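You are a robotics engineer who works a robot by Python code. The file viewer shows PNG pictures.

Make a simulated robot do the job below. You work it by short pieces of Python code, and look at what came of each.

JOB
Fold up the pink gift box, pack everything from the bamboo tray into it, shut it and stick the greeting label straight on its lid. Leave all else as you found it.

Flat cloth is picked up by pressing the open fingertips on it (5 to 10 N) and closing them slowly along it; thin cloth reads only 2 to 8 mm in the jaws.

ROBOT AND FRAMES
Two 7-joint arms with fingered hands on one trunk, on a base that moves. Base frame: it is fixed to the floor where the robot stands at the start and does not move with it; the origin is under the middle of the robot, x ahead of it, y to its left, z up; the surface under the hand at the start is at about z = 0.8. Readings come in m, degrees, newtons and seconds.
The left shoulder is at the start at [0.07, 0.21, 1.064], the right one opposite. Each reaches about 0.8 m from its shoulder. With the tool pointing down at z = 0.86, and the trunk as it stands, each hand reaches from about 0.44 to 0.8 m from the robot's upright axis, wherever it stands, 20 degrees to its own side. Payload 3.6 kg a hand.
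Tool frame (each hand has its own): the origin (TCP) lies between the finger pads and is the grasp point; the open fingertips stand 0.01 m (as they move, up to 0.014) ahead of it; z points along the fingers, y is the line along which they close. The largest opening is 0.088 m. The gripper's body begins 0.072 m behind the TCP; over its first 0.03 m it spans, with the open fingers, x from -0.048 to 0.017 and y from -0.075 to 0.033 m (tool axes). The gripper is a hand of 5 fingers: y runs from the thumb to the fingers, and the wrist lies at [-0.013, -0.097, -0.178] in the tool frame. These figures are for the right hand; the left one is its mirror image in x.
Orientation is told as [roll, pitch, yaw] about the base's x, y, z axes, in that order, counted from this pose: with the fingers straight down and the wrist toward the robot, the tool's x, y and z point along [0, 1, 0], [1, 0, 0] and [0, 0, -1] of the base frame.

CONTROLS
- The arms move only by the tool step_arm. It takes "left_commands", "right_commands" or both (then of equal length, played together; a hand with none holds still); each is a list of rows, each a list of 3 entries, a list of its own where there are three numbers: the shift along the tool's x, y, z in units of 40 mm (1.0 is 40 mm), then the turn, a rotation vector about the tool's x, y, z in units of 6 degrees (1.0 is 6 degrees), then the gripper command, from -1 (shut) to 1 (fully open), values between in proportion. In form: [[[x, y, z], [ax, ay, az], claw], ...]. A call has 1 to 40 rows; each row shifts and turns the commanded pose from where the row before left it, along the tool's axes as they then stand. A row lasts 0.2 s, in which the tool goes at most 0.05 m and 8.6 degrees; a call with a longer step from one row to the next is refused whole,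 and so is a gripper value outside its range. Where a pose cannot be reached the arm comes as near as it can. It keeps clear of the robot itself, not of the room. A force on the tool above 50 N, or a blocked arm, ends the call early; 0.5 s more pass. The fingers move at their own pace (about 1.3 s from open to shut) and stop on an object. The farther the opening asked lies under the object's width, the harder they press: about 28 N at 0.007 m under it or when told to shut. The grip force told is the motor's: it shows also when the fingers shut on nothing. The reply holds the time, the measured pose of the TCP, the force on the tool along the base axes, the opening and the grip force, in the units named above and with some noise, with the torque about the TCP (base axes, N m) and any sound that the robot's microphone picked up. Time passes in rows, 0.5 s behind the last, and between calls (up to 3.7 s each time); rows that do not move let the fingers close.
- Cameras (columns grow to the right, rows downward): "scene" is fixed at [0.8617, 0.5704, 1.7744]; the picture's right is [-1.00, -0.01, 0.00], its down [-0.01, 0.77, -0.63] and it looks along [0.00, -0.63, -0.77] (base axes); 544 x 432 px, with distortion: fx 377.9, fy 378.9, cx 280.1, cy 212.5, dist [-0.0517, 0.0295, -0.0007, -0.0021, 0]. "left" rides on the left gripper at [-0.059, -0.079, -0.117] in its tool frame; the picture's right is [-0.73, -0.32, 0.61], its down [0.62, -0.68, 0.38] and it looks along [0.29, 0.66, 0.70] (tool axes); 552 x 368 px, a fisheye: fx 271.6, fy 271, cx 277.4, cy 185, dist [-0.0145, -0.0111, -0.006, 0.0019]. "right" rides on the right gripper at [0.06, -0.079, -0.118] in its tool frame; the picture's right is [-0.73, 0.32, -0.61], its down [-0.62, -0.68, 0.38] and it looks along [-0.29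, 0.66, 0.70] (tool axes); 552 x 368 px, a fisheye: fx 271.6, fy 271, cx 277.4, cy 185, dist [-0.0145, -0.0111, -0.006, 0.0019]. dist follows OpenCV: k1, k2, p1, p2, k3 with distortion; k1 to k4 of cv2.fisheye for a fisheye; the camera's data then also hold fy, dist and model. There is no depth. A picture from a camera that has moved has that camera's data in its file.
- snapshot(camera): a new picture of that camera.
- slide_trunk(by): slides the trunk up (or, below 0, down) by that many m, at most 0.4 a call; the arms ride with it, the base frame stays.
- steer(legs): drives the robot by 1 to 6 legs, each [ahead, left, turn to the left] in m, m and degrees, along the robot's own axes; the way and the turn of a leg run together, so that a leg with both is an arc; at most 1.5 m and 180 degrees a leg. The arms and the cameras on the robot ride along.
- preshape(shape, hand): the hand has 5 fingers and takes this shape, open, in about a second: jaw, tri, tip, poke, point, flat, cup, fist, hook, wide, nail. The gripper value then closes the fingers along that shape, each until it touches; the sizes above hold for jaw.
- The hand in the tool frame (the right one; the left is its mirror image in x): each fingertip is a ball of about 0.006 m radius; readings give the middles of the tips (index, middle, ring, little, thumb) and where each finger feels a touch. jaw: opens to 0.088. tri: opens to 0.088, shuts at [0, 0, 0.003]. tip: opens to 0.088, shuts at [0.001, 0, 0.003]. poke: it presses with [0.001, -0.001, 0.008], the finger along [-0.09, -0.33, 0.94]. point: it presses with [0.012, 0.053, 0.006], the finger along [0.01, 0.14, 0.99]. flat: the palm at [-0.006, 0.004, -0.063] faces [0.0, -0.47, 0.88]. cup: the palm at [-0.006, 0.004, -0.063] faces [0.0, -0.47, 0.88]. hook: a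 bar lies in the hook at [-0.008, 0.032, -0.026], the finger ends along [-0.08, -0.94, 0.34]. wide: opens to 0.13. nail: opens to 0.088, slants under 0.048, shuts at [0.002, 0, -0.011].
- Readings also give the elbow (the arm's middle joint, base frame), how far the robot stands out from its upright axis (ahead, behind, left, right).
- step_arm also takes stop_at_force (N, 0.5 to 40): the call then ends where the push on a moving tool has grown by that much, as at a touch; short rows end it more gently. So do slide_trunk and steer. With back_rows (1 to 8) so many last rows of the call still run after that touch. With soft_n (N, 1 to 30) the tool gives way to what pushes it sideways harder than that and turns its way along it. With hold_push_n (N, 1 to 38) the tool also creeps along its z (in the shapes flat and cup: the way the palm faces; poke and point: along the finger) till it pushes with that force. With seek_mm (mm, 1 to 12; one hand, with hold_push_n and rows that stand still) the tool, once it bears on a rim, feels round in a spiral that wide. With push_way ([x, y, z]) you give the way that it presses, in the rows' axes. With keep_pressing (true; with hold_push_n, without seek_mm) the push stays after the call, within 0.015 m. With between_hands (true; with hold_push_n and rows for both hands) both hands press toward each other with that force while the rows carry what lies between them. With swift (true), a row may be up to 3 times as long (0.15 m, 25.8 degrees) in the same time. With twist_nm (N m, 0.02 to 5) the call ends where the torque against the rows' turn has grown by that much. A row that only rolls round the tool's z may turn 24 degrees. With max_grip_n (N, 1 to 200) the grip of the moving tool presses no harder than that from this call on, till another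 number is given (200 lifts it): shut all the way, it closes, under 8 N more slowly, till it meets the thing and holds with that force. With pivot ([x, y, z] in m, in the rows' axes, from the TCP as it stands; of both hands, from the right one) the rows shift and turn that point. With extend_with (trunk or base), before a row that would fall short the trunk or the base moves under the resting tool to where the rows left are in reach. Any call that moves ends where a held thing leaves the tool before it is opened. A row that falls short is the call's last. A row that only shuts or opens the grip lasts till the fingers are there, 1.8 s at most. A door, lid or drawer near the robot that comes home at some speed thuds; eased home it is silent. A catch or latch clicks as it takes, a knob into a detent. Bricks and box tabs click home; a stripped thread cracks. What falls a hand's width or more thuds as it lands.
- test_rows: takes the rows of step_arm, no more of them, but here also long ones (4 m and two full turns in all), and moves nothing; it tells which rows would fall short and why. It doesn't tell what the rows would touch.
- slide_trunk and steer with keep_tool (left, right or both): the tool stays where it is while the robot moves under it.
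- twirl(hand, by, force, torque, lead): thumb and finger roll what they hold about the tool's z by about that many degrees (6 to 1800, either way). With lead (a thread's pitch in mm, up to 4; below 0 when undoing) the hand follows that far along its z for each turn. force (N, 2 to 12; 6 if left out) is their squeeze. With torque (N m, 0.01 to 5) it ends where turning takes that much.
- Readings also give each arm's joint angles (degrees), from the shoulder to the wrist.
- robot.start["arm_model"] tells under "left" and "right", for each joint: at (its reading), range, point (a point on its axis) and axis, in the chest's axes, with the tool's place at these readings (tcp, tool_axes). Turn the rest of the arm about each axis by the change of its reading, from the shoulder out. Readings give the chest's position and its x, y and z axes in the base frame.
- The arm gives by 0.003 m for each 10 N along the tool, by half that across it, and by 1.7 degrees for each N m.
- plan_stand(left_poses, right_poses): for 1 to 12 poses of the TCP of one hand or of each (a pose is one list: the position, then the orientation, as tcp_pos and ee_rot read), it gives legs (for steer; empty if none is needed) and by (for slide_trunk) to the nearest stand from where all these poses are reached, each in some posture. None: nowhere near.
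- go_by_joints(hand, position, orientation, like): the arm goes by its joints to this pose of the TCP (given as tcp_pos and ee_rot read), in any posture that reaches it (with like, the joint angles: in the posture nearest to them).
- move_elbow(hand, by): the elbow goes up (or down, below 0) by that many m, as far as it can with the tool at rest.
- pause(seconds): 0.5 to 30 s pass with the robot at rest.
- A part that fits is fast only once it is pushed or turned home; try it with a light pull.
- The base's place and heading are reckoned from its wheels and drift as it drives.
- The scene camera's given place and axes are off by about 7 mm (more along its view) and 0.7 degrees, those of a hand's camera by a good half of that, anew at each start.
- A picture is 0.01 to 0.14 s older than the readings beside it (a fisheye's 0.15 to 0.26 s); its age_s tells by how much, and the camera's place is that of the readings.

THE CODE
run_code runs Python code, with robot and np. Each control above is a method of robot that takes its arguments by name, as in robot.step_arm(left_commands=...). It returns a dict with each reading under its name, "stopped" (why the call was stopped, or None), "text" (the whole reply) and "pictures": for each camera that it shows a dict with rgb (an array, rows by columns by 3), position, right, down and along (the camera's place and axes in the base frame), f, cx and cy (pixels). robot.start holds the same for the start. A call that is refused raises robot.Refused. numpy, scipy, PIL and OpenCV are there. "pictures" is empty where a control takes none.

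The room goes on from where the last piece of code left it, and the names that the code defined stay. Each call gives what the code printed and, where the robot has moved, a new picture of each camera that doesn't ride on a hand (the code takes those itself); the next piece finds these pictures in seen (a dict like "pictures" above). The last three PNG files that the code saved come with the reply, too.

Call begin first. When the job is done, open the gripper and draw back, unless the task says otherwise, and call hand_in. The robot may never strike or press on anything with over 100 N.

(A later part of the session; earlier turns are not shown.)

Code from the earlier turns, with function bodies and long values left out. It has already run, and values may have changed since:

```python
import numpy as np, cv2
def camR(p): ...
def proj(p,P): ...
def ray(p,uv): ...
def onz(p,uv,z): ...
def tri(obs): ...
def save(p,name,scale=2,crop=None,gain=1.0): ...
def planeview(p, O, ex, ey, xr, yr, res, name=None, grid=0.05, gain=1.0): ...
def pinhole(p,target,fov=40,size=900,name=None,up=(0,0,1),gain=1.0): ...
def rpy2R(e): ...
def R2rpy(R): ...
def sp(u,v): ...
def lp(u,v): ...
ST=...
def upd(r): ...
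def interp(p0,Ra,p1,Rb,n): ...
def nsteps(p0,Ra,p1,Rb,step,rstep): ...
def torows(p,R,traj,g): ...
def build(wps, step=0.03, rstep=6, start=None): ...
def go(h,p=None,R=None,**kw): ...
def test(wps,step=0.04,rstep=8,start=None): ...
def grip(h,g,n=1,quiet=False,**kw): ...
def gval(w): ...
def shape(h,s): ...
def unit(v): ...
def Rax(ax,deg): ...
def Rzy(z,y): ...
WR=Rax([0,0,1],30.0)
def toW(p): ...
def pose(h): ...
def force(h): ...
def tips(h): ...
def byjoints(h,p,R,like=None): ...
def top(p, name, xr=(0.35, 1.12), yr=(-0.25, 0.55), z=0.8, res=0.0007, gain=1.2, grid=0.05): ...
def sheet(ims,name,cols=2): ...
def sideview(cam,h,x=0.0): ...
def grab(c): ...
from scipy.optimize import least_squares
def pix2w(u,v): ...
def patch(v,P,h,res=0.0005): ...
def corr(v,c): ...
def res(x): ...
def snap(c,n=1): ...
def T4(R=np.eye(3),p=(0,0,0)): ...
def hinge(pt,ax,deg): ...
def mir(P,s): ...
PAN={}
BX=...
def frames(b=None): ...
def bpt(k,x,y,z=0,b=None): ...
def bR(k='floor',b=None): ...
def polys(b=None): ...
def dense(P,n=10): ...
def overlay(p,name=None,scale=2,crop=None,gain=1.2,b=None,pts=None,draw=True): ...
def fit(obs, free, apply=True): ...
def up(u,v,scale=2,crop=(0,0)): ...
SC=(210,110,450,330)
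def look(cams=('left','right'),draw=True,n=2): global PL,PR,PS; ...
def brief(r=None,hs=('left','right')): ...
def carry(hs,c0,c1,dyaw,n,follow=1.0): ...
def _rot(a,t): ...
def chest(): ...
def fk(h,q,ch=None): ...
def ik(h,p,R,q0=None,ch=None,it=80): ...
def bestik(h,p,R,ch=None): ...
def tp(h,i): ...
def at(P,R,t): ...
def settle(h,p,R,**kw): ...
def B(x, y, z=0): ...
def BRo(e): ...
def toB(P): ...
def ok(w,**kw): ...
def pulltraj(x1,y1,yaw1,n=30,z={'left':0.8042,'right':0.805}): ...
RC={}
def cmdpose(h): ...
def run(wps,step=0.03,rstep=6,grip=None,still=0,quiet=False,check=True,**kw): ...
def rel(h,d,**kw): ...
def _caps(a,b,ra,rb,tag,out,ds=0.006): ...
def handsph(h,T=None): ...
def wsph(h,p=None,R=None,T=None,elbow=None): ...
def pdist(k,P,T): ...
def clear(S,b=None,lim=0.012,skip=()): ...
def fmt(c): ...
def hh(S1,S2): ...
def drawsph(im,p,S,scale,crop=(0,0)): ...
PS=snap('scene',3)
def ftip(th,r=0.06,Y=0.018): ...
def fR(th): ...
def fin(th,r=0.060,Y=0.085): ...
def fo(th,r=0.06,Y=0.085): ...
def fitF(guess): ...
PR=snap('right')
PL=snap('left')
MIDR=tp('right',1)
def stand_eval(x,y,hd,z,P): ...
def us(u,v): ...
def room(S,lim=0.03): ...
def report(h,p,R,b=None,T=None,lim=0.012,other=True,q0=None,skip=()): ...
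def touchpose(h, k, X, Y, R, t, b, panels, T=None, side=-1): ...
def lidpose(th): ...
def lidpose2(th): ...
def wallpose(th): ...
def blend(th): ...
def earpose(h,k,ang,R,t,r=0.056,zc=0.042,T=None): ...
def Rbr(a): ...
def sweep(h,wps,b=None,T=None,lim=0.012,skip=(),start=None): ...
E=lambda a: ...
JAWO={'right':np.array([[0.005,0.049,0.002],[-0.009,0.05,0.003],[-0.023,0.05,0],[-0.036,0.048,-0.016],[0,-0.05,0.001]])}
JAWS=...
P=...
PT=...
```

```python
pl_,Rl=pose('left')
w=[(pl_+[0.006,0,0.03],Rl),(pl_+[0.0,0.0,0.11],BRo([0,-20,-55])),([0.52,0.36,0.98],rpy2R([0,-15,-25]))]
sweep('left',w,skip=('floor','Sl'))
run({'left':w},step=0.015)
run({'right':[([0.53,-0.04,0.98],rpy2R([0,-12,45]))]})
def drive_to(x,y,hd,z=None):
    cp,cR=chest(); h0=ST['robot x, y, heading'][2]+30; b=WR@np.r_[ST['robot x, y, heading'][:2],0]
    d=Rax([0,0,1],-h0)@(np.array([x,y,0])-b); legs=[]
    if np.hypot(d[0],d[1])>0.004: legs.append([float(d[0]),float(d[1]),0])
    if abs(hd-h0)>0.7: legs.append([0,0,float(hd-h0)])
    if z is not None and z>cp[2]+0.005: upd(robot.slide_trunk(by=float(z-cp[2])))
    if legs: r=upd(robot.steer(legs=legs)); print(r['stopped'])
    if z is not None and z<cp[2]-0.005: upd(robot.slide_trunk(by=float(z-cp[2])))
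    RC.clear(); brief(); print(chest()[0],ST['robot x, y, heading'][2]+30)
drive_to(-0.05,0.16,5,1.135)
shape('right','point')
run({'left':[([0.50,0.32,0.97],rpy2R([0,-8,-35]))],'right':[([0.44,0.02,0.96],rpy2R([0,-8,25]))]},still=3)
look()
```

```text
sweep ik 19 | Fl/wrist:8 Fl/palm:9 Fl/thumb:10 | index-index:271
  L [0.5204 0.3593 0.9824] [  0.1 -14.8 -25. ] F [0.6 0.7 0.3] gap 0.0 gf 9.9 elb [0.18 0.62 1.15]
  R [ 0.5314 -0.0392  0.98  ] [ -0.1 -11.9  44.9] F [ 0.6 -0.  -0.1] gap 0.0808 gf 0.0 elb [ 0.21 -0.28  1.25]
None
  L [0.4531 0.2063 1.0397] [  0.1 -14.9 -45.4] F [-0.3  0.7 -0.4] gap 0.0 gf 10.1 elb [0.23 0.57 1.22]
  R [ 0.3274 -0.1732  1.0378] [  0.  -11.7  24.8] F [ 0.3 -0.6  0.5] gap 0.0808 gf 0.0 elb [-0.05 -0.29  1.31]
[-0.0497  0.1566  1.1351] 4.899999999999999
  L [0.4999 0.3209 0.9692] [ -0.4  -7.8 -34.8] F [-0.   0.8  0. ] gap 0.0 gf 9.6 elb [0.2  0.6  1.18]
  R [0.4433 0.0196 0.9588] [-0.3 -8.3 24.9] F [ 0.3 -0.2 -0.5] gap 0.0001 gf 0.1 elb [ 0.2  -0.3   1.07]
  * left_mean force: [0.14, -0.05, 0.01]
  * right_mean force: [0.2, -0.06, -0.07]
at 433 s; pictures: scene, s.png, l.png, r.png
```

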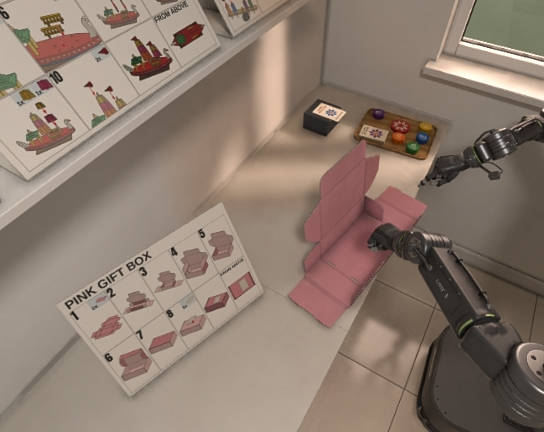

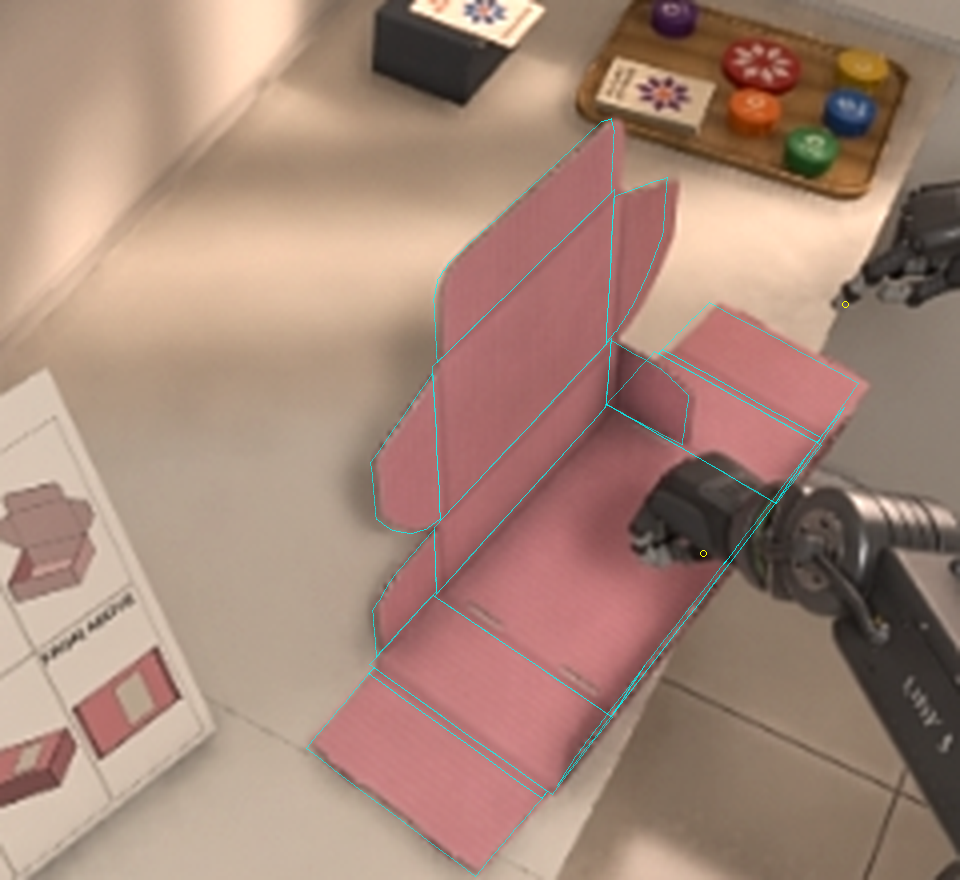

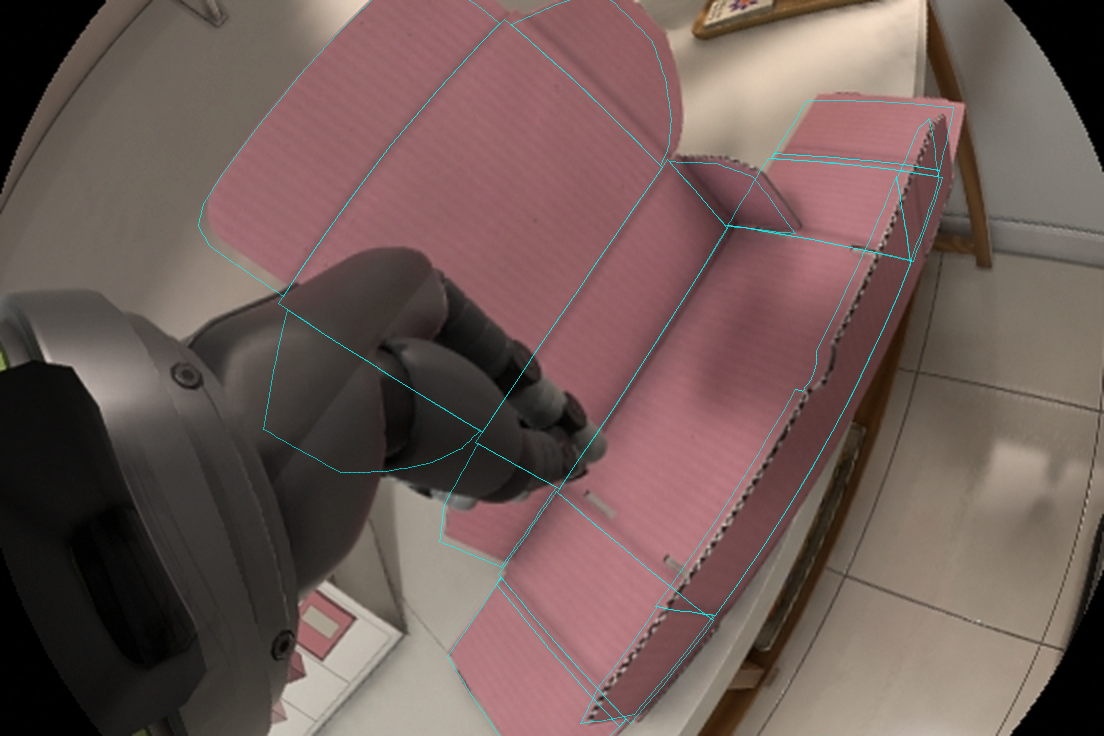

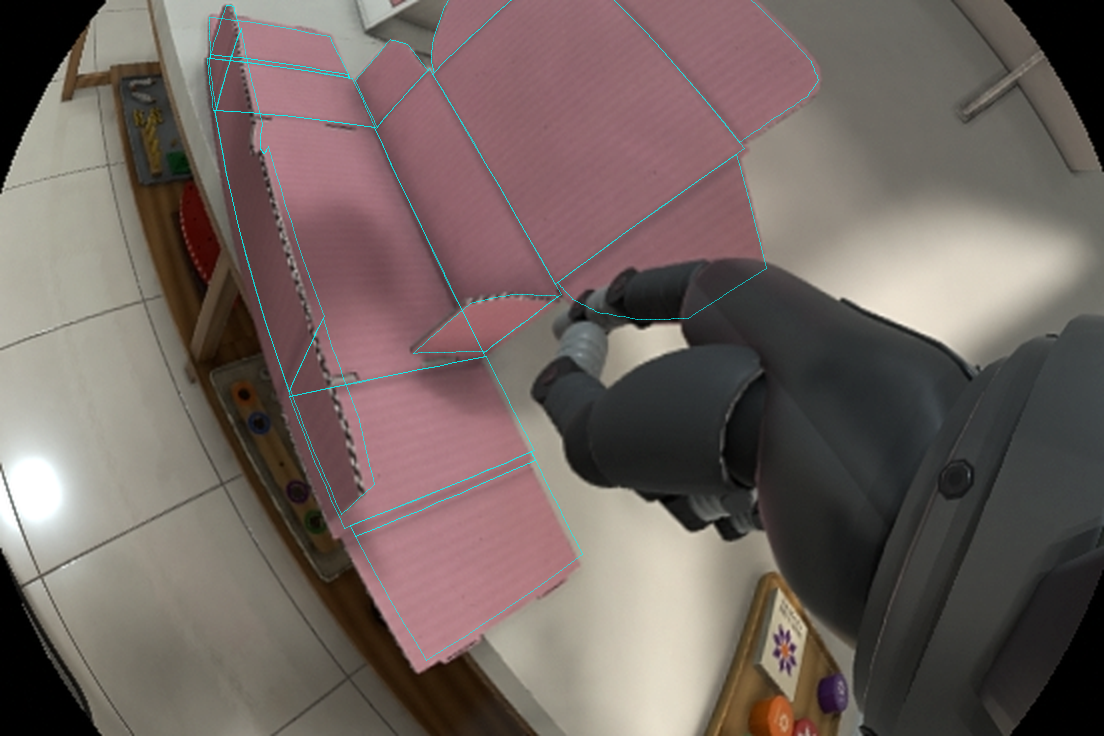

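```python
from scipy import ndimage as ndi
def pinkmask(p):
    a=cv2.GaussianBlur(p['rgb'].astype(np.float32),(0,0),0.6); r,g,b=a[...,0],a[...,1],a[...,2]
    m=((r-g)/(r+8)>0.17)&((g-b)/(r+8)<0.055)&(r>45)
    m=cv2.morphologyEx(m.astype(np.uint8),cv2.MORPH_CLOSE,np.ones((3,3))); m=cv2.morphologyEx(m,cv2.MORPH_OPEN,np.ones((2,2)))
    lab,n=ndi.label(m); sz=np.bincount(lab.ravel()); return (sz[lab]>150)&(lab>0)
def handmask(p):
    m=np.zeros(p['rgb'].shape[:2],np.uint8)
    for h in('left','right'):
        S=wsph(h); S=S[np.linalg.norm(S[:,:3]-p['position'],axis=1)>S[:,3]*1.3]
        uv=proj(p,S[:,:3]); D=np.linalg.norm(S[:,:3]-p['position'],axis=1); r=np.arcsin(np.minimum((S[:,3]*1.15+0.003)/D,1))*p['f']*1.15+2
        for (u,v),q in zip(uv,r):
            if u>-900: cv2.circle(m,(int(u),int(v)),int(q),1,-1)
    if p['model']=='fisheye':
        yy,xx=np.mgrid[:m.shape[0],:m.shape[1]]; m[np.hypot(xx-p['cx'],yy-p['cy'])>268]=1
    m[:3]=m[-3:]=1; m[:,:3]=m[:,-3:]=1
    return m>0
def autofit(pics,free,apply=True,its=4):
    pre=[]
    for p in pics:
        M=pinkmask(p); D=ndi.distance_transform_edt(~M)-ndi.distance_transform_edt(M); D=D-np.sign(D)*0.5
        pre.append((p,D,handmask(p)))
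    b=dict(BX); LP={k:np.c_[dense(np.array(PAN[k][3],float),12),] if False else None for k in PAN}
    for k in PAN:
        V=np.array(PAN[k][3],float); pts=[]
        for a,c in zip(V,np.roll(V,-1,0)):
            n=max(1,int(np.linalg.norm(c-a)/0.008)); pts+=[a+(c-a)*(i+.5)/n for i in range(n)]
        LP[k]=np.c_[np.array(pts),np.zeros(len(pts)),np.ones(len(pts))]
    def allp(bb): T=frames(bb); return np.concatenate([(LP[k]@T[k].T)[:,:3] for k in PAN])
    for it in range(its):
        P=allp(b); sel=[]
        for p,D,Hm in pre:
            m=np.zeros(D.shape,np.uint8)
            for k,Q in polys(b).items():
                uv=proj(p,dense(Q,12)); uv=uv[uv[:,0]>-900]
                if len(uv)>2: cv2.fillPoly(m,[np.round(uv).astype(np.int32)],1)
            m=cv2.morphologyEx(m,cv2.MORPH_CLOSE,np.ones((5,5))); din=ndi.distance_transform_edt(m)
            uv=proj(p,P); i=np.round(uv).astype(int); okk=(i[:,0]>=0)&(i[:,0]<D.shape[1])&(i[:,1]>=0)&(i[:,1]<D.shape[0]); i[~okk]=0
            sel.append(okk&(din[i[:,1],i[:,0]]<1.8)&~Hm[i[:,1],i[:,0]])
        def r(x):
            bb=dict(b); bb.update(zip(free,x)); P=allp(bb); o=[]
            for (p,D,Hm),s in zip(pre,sel):
                uv=proj(p,P[s]); o.append(ndi.map_coordinates(D,[uv[:,1],uv[:,0]],order=1,mode='nearest'))
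            return np.r_[np.concatenate(o),[(bb[k]-BX[k])/(0.02 if k in('x','y','z') else 15) for k in free]]
        x0=np.array([b[k] for k in free]); sc=np.array([0.001 if k in('x','y','z') else 0.5 for k in free])
        s=least_squares(lambda u:r(x0+u*sc),np.zeros(len(free)),loss='cauchy',f_scale=1.5,diff_step=None,max_nfev=15,jac=lambda u:np.stack([(r(x0+(u+0.3*e)*sc)-r(x0+(u-0.3*e)*sc))/0.6 for e in np.eye(len(free))],1))
        b.update(zip(free,x0+s.x*sc))
    print({k:round(float(b[k]),4 if k in('x','y','z') else 1) for k in free},'n',[int(s_.sum()) for s_ in sel],'med',round(float(np.median(np.abs(s.fun))),2))
    if apply: BX.update(b)
def redraw(cams=('left','right')):
    overlay(PS,'s.png',4,SC)
    if 'left' in cams: overlay(PL,'l.png',2)
    if 'right' in cams: overlay(PR,'r.png',2)
for pp in([PS],[PL],[PR]): autofit(pp,['x','y','yaw','B'],apply=False)
autofit([PS,PL,PR],['x','y','yaw','B','lid','F','Wr','Wl'])
redraw()
```

```text
{'x': 0.5634, 'y': 0.226, 'yaw': -10.3, 'B': 82.3} n [261] med 0.39
{'x': 0.5627, 'y': 0.2212, 'yaw': -10.1, 'B': 82.3} n [186] med 0.46
{'x': 0.5658, 'y': 0.2195, 'yaw': -10.4, 'B': 83.7} n [204] med 0.45
{'x': 0.5642, 'y': 0.221, 'yaw': -10.1, 'B': 81.1, 'lid': 1.0, 'F': 81.0, 'Wr': 7.1, 'Wl': -1.5} n [287, 185, 208] med 0.7
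at 433 s; pictures: s.png, l.png, r.png
```

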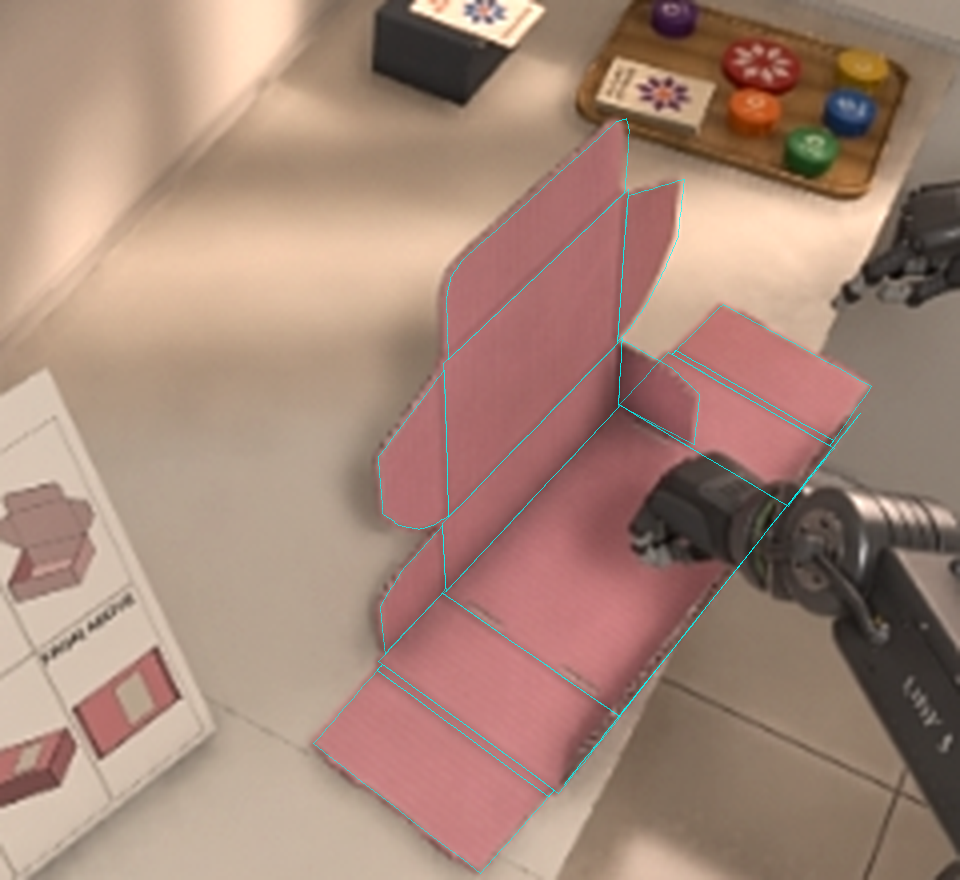

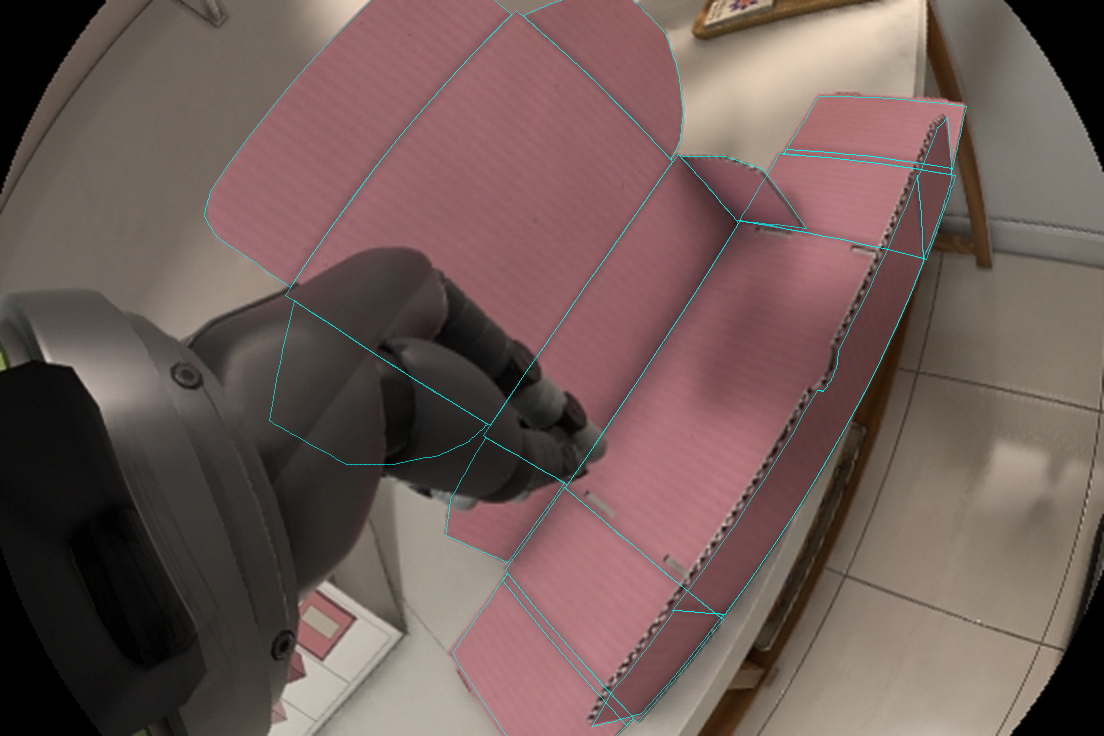

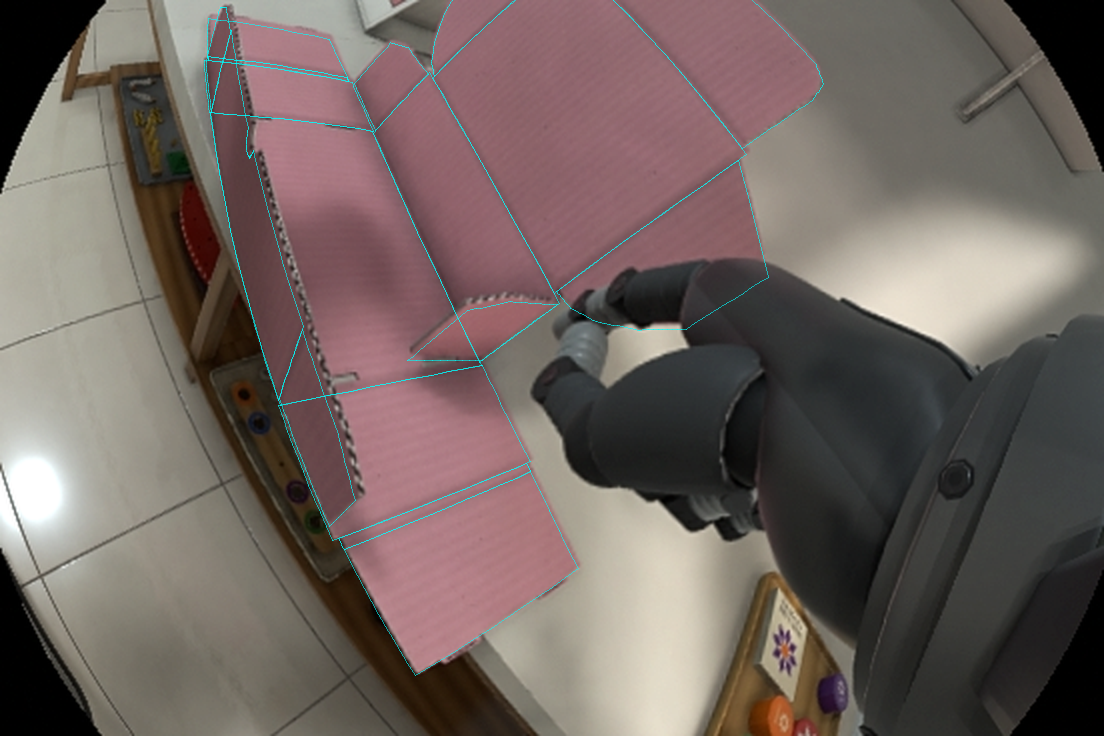

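```python
BX.update(x=0.566,y=0.222,yaw=-10.1,B=82.5,lid=0,F=82,Wl=0,Wr=6)
def hold(h,P,R,n=12,via=None,clearance=0.07):
    w=(via or [])+[(P+[0,0,clearance],R),(P+[0,0,0.006],R)]
    sweep(h,w,skip=('floor',),lim=0.008)
    run({h:w},step=0.015,still=1,quiet=True)
    return go(h,still=8,hold_push_n=n,push_way=(R.T@[0,0,-1.]).tolist())
Rl=BRo([0,-3,-64]); Ph=B(0.018,0.0,0.013)
report('left',Ph,Rl,dict(BX,F=130),skip=('floor',),other=False)
hold('left',Ph,Rl,via=[(Ph+[-0.02,0.02,0.13],Rl)],clearance=0.09)
PI=tp('right',0)
def Ft(a):
    b=dict(BX,F=a); R=BRo([0,np.interp(a,[80,130],[-28,-22]),28]); return touchpose('right','F',-0.079-0.058,-0.07,R,PI,b,['F'])[0],R,b
q=None
for a in(82,100,115,130):
    p,R,b=Ft(a); print(a,end=' '); q=report('right',p,R,b,q0=q)
```

```text
ik  23 | table/middle:3 table/index:5 table/thumb:7 table/ring:7 | 
sweep ik 19 |  | index-index:163
  L [0.5833 0.2181 0.8125] [  0.1  -3.3 -73.9] F [ 0.2 -1.9 13.5] gap 0.0 gf 10.1 elb [0.29 0.41 1.05]
  * left_mean force: [-0.51, -1.01, 9.17]
  * left_touch: [-, [0.0062, 0.0016, 0.0058], -, -, -]
82 ik  13 | F/index:0 | index-palm:110
100 ik  14 | F/index:0 | index-palm:94
115 ik  15 | F/index:0 | index-index:81
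130 ik  15 | F/index:0 | index-index:70
at 443 s; pictures: scene
```

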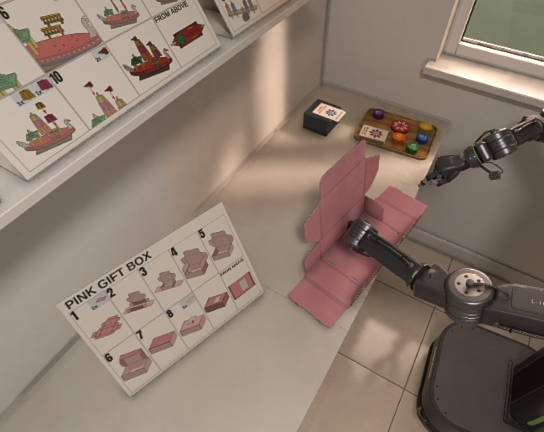

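```python
p,R,_=Ft(82); p=p-bR()[:,0]*0.012
w=[(p+[-0.01,-0.02,0.05],R),(p,R)]; sweep('right',w); run({'right':w},step=0.015)
run({'right':[Ft(a)[:2] for a in(85,95,105,115,122,128)]},step=0.005,still=5)
print(toB(tips('right')[0]),tp('right',0))
BX['F']=127; look()
```

```text
sweep ik 3 | F/index:12 | index-camera:120
  R [0.4112 0.1466 0.8353] [  0.  -27.7  17.7] F [-0.8  0.9  0.8] gap 0.0001 gf 0.2 elb [ 0.21 -0.21  0.94]
  * left_touch: [-, [0.0063, 0.0024, 0.0067], -, -, -]
  R [0.4631 0.1368 0.8322] [  0.2 -22.5  17.9] F [-2.7  0.5  1.1] gap 0.0001 gf 0.0 elb [ 0.23 -0.21  0.96]
  * left_touch: [-, [0.0063, 0.0022, 0.0077], -, -, -]
  * right_mean force: [-3.0, 2.01, 1.34]
  * right_touch: [[0.0094, 0.0593, 0.0043], -, -, -, -]
[-0.0494 -0.0685  0.0534] [ 0.0122  0.0528 -0.001 ]
at 451 s; pictures: scene, s.png, l.png, r.png
```

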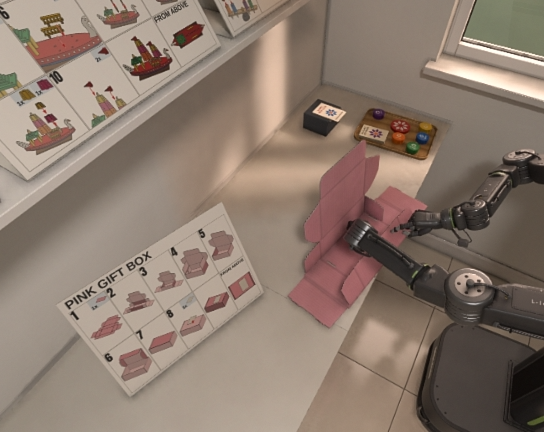

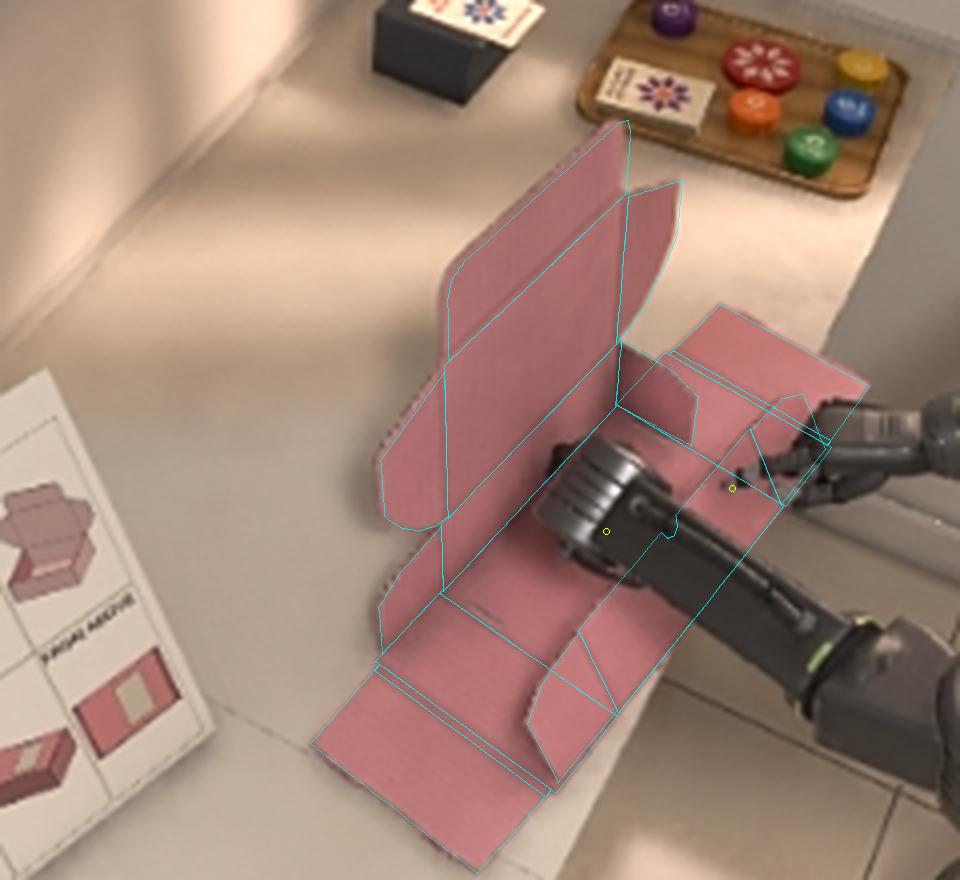

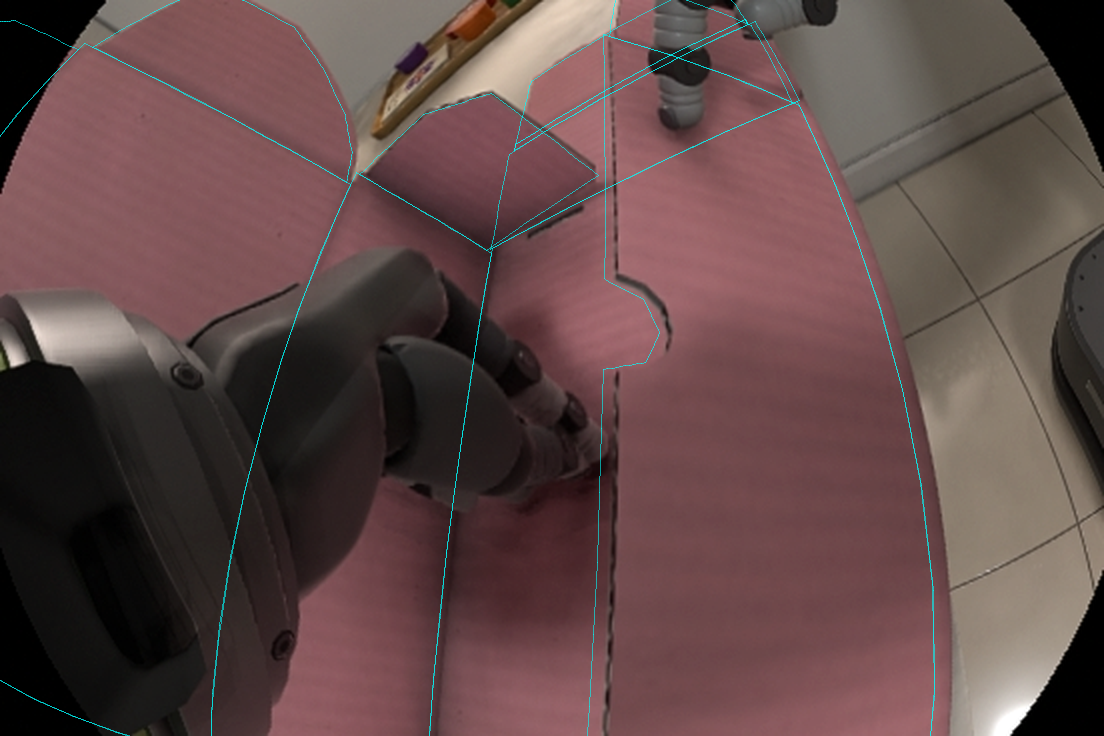

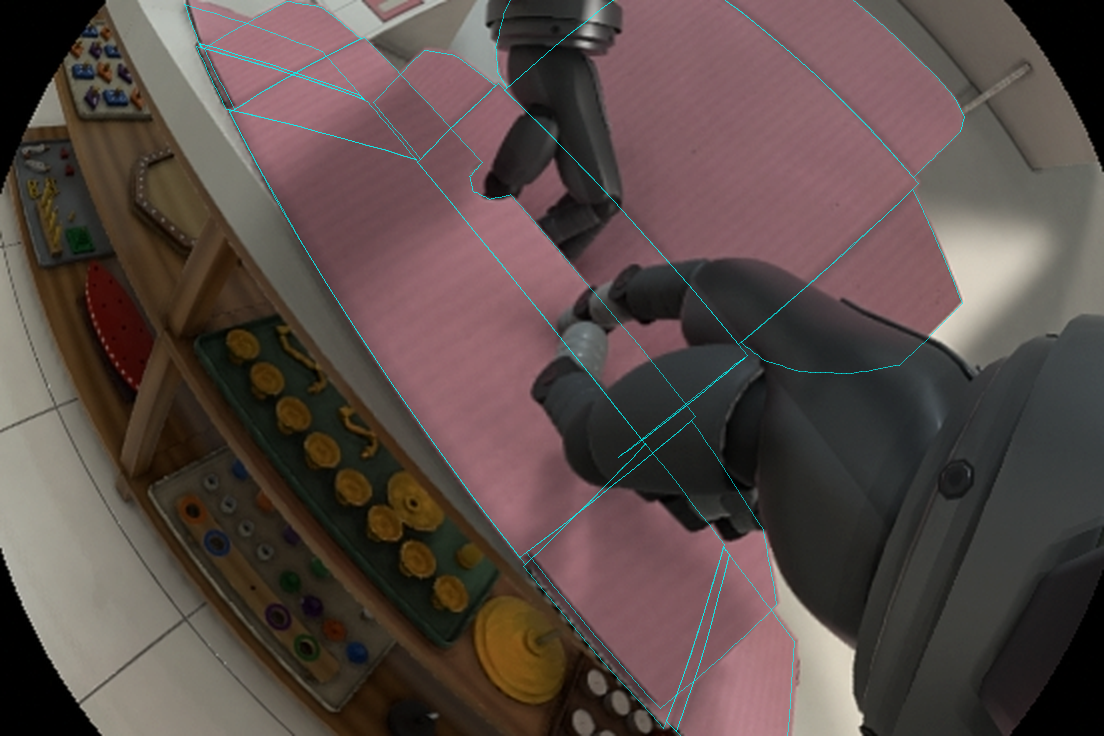

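```python
run({'right':[Ft(130)[:2]]},step=0.003,still=3,quiet=True)
run({'right':[Ft(a)[:2] for a in(120,108,95,85)]+[(Ft(85)[0]-bR()[:,0]*0.01,Ft(85)[1])]},step=0.007,still=3)
BX['F']=91; look(('left',))
def Rfr(a): return BRo([0,np.interp(a,[0,60,130],[-25,-22,-18]),np.interp(a,[0,30,90,130],[35,50,88,108])])
def Efr(a): return earpose('right','Fr',a,Rfr(a),PI,r=0.055,zc=0.04)
q=None
for a in(0,20,40,60,80,100,115,128):
    p,R,b,off=Efr(a); print(a,'off %.0f'%(off*1000),end=' '); q=report('right',p,R,b,q0=q)
```

```text
R [0.4135 0.1451 0.8358] [  0.1 -27.4  17.8] F [0.2 0.9 0. ] gap 0.0003 gf 0.1 elb [ 0.21 -0.21  0.94]
  * left_touch: [-, [0.006, 0.0018, 0.006], -, -, -]
  * right_mean force: [0.01, 0.11, -0.22]
0 off 8 ik  14 | Fr/index:0 | index-index:171
20 off 8 ik  22 | Fr/index:0 | index-index:160
40 off 8 ik  32 | Fr/index:0 | index-index:146
60 off 8 ik  21 | Fr/index:0 | index-index:128
80 off 8 ik  36 | Fr/index:0 | index-index:110
100 off 8 ik  36 | Fr/index:0 | index-index:91
115 off 8 ik  25 | Fr/index:0 | index-index:80
128 off 8 ik  18 | Br/ring:-1 Br/little:-0 Fr/index:0 Br/middle:5 Br/palm:8 | index-index:73
at 456 s; pictures: scene, s.png, l.png
```

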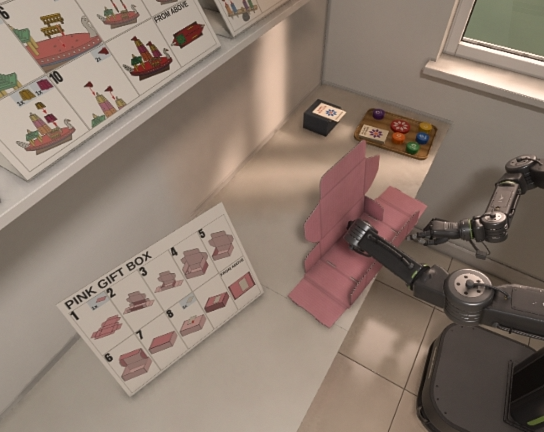

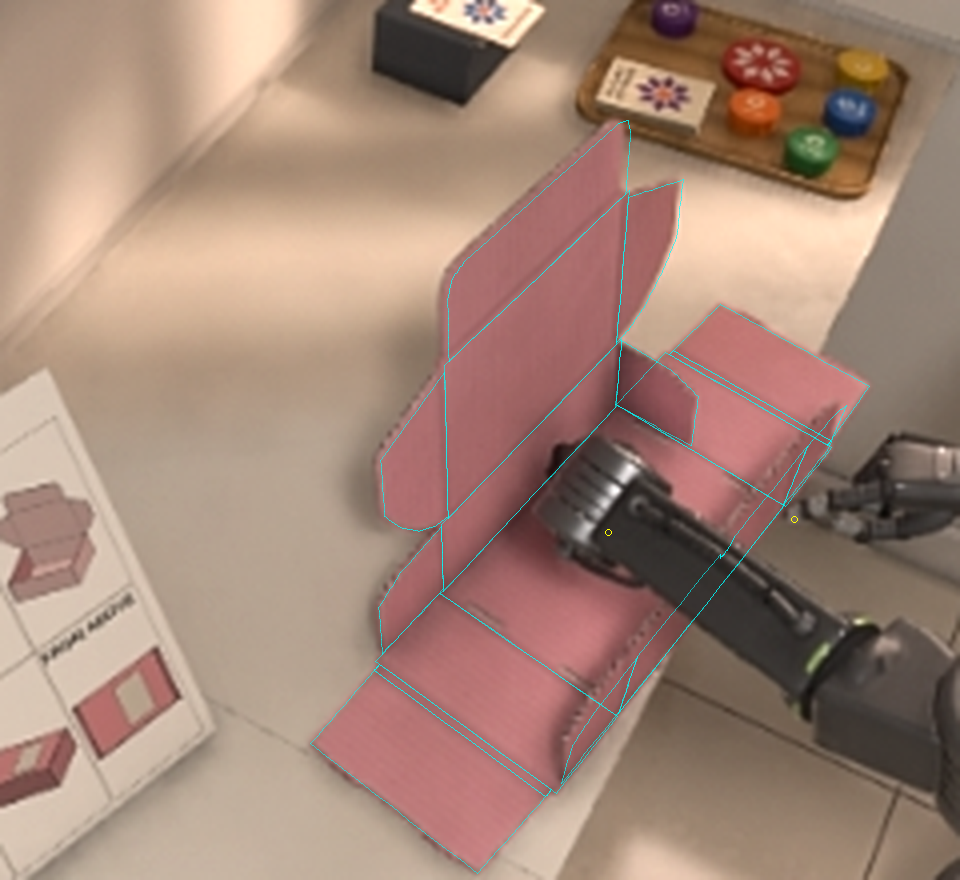

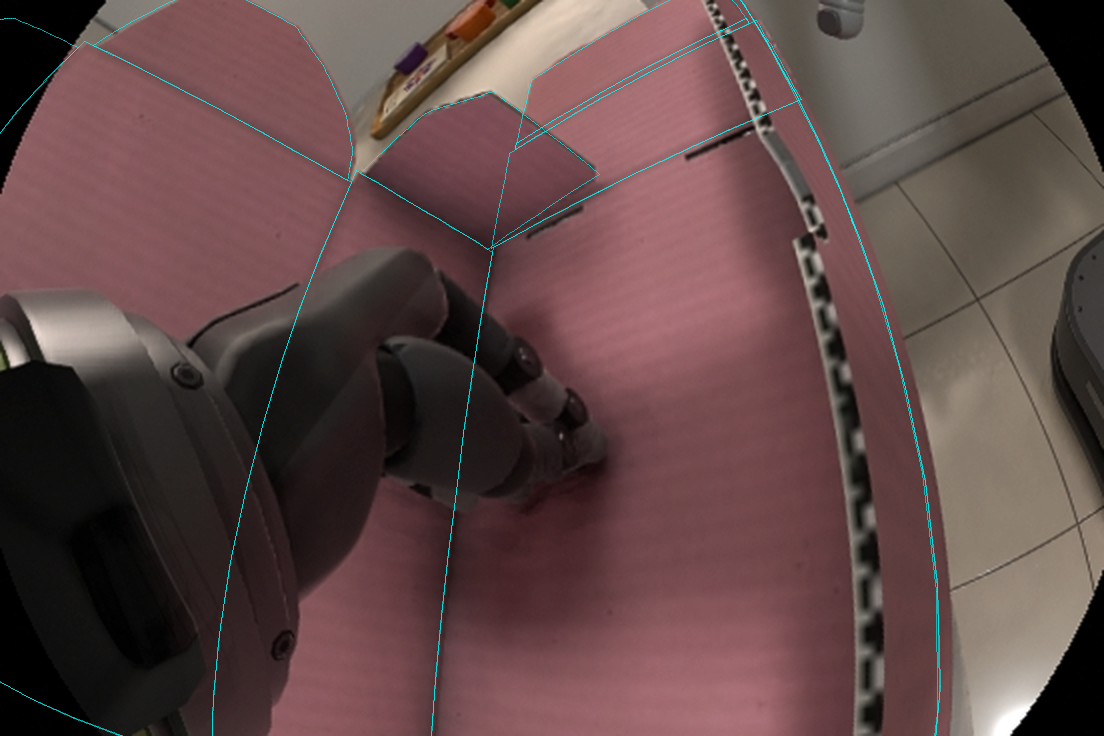

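```python
BX['F']=93
def Rfr(a): return BRo([0,np.interp(a,[0,60,130],[-25,-22,-16]),np.interp(a,[0,30,90,130],[35,50,82,90])])
p,R,b,off=Efr(128); report('right',p,R,b)
p,R=Efr(0)[:2]; w=[(p-bR()[:,0]*0.012,R)]; sweep('right',w); run({'right':w},step=0.015)
run({'right':[Efr(a)[:2] for a in(0,15,30,45,60,75)]},step=0.006,rstep=3,still=3)
BX['Fr']=75; BX['F']=91; look(('left',))
```

```text
ik  29 | Fr/index:0 Br/ring:12 | index-index:72
sweep ik 12 |  | index-palm:120
  R [0.4021 0.0355 0.8211] [ -0.  -25.1  24.8] F [0.  0.1 0.7] gap 0.0003 gf 0.0 elb [ 0.15 -0.31  1.01]
  * left_touch: [-, [0.0063, 0.0013, 0.0067], -, -, -]
  R [0.5047 0.0369 0.821 ] [ -0.1 -20.9  64.1] F [-2.4  0.7  2.5] gap 0.0804 gf 0.0 elb [ 0.27 -0.24  1.15]
  * left_touch: [-, [0.0069, 0.0005, 0.0052], -, -, -]
  * right_mean force: [-6.21, 0.75, 3.3]
  * right_touch: [[0.0035, 0.0614, 0.0022], -, -, -, -]
at 464 s; pictures: scene, s.png, l.png
```

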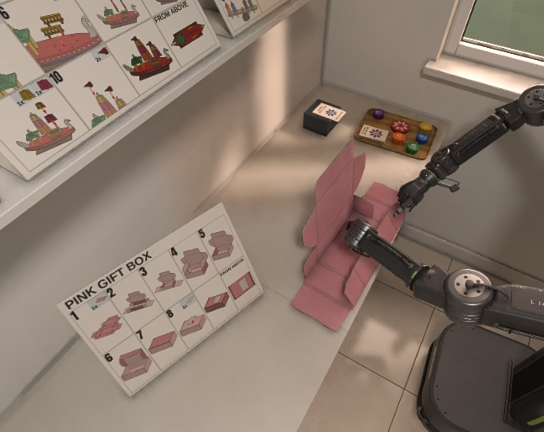

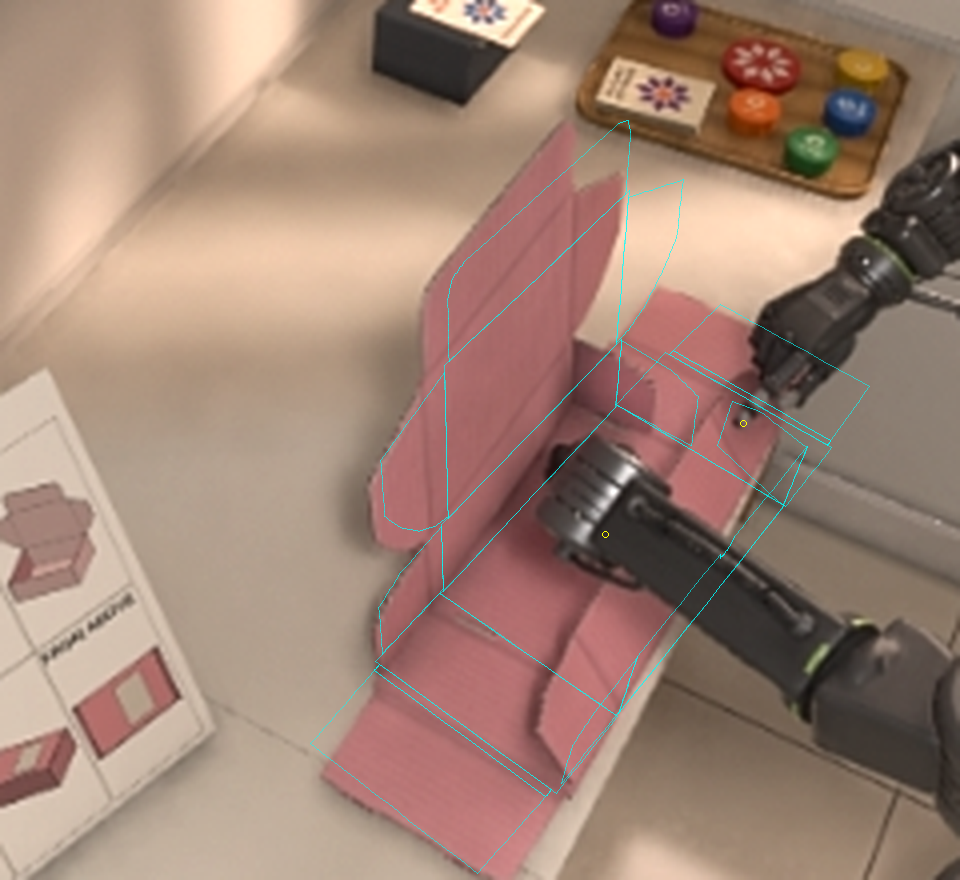

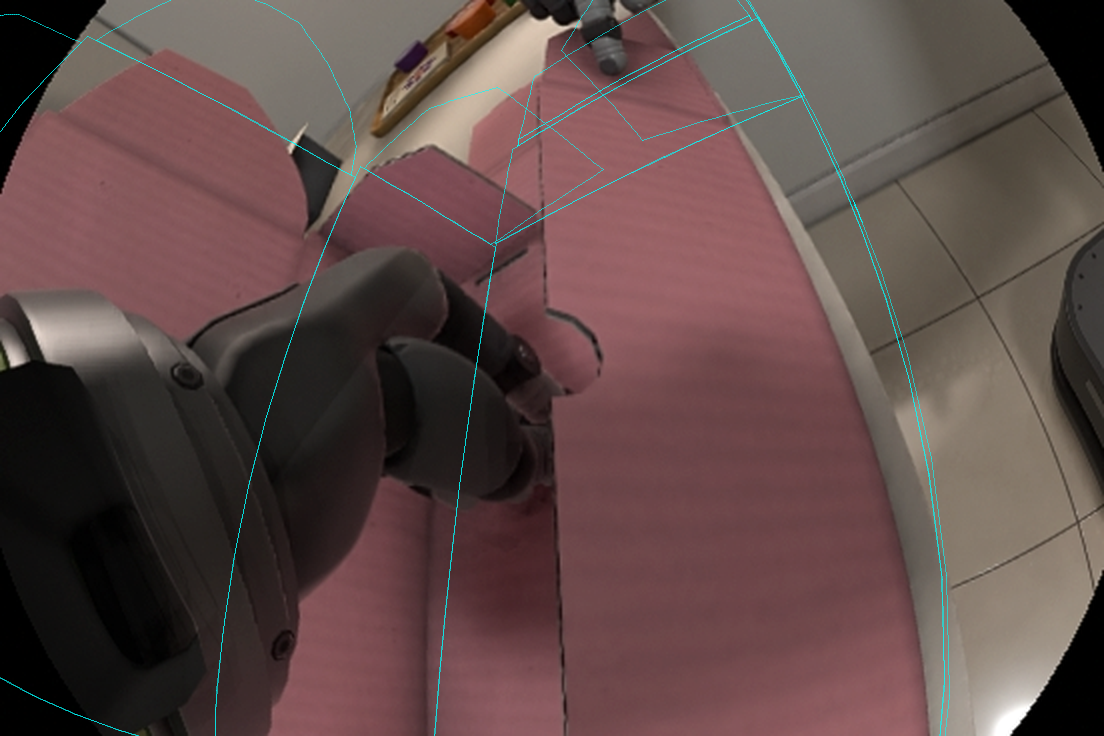

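```python
run({'right':[Efr(a)[:2] for a in(60,45,30,15,0)]+[(Efr(0)[0]-bR()[:,0]*0.02+[0,0,0.02],Efr(0)[1])]},step=0.008,rstep=4,still=3)
BX.update(Fr=0,F=97,yaw=0,x=0.575,y=0.225)
PS=snap('scene',3);PL=snap('left',2);PR=snap('right',2)
autofit([PS,PL,PR],['x','y','yaw','B','F'],its=6)
redraw()
```

```text
R [0.3878 0.0381 0.8401] [  0.1 -24.8  24.8] F [-0.   0.7  0. ] gap 0.0 gf 0.1 elb [ 0.14 -0.31  1.01]
  * right_mean force: [0.21, 0.09, -0.08]
{'x': 0.5809, 'y': 0.2272, 'yaw': -2.5, 'B': 82.4, 'F': 99.0} n [233, 123, 136] med 0.76
at 469 s; pictures: scene, s.png, l.png, r.png
```

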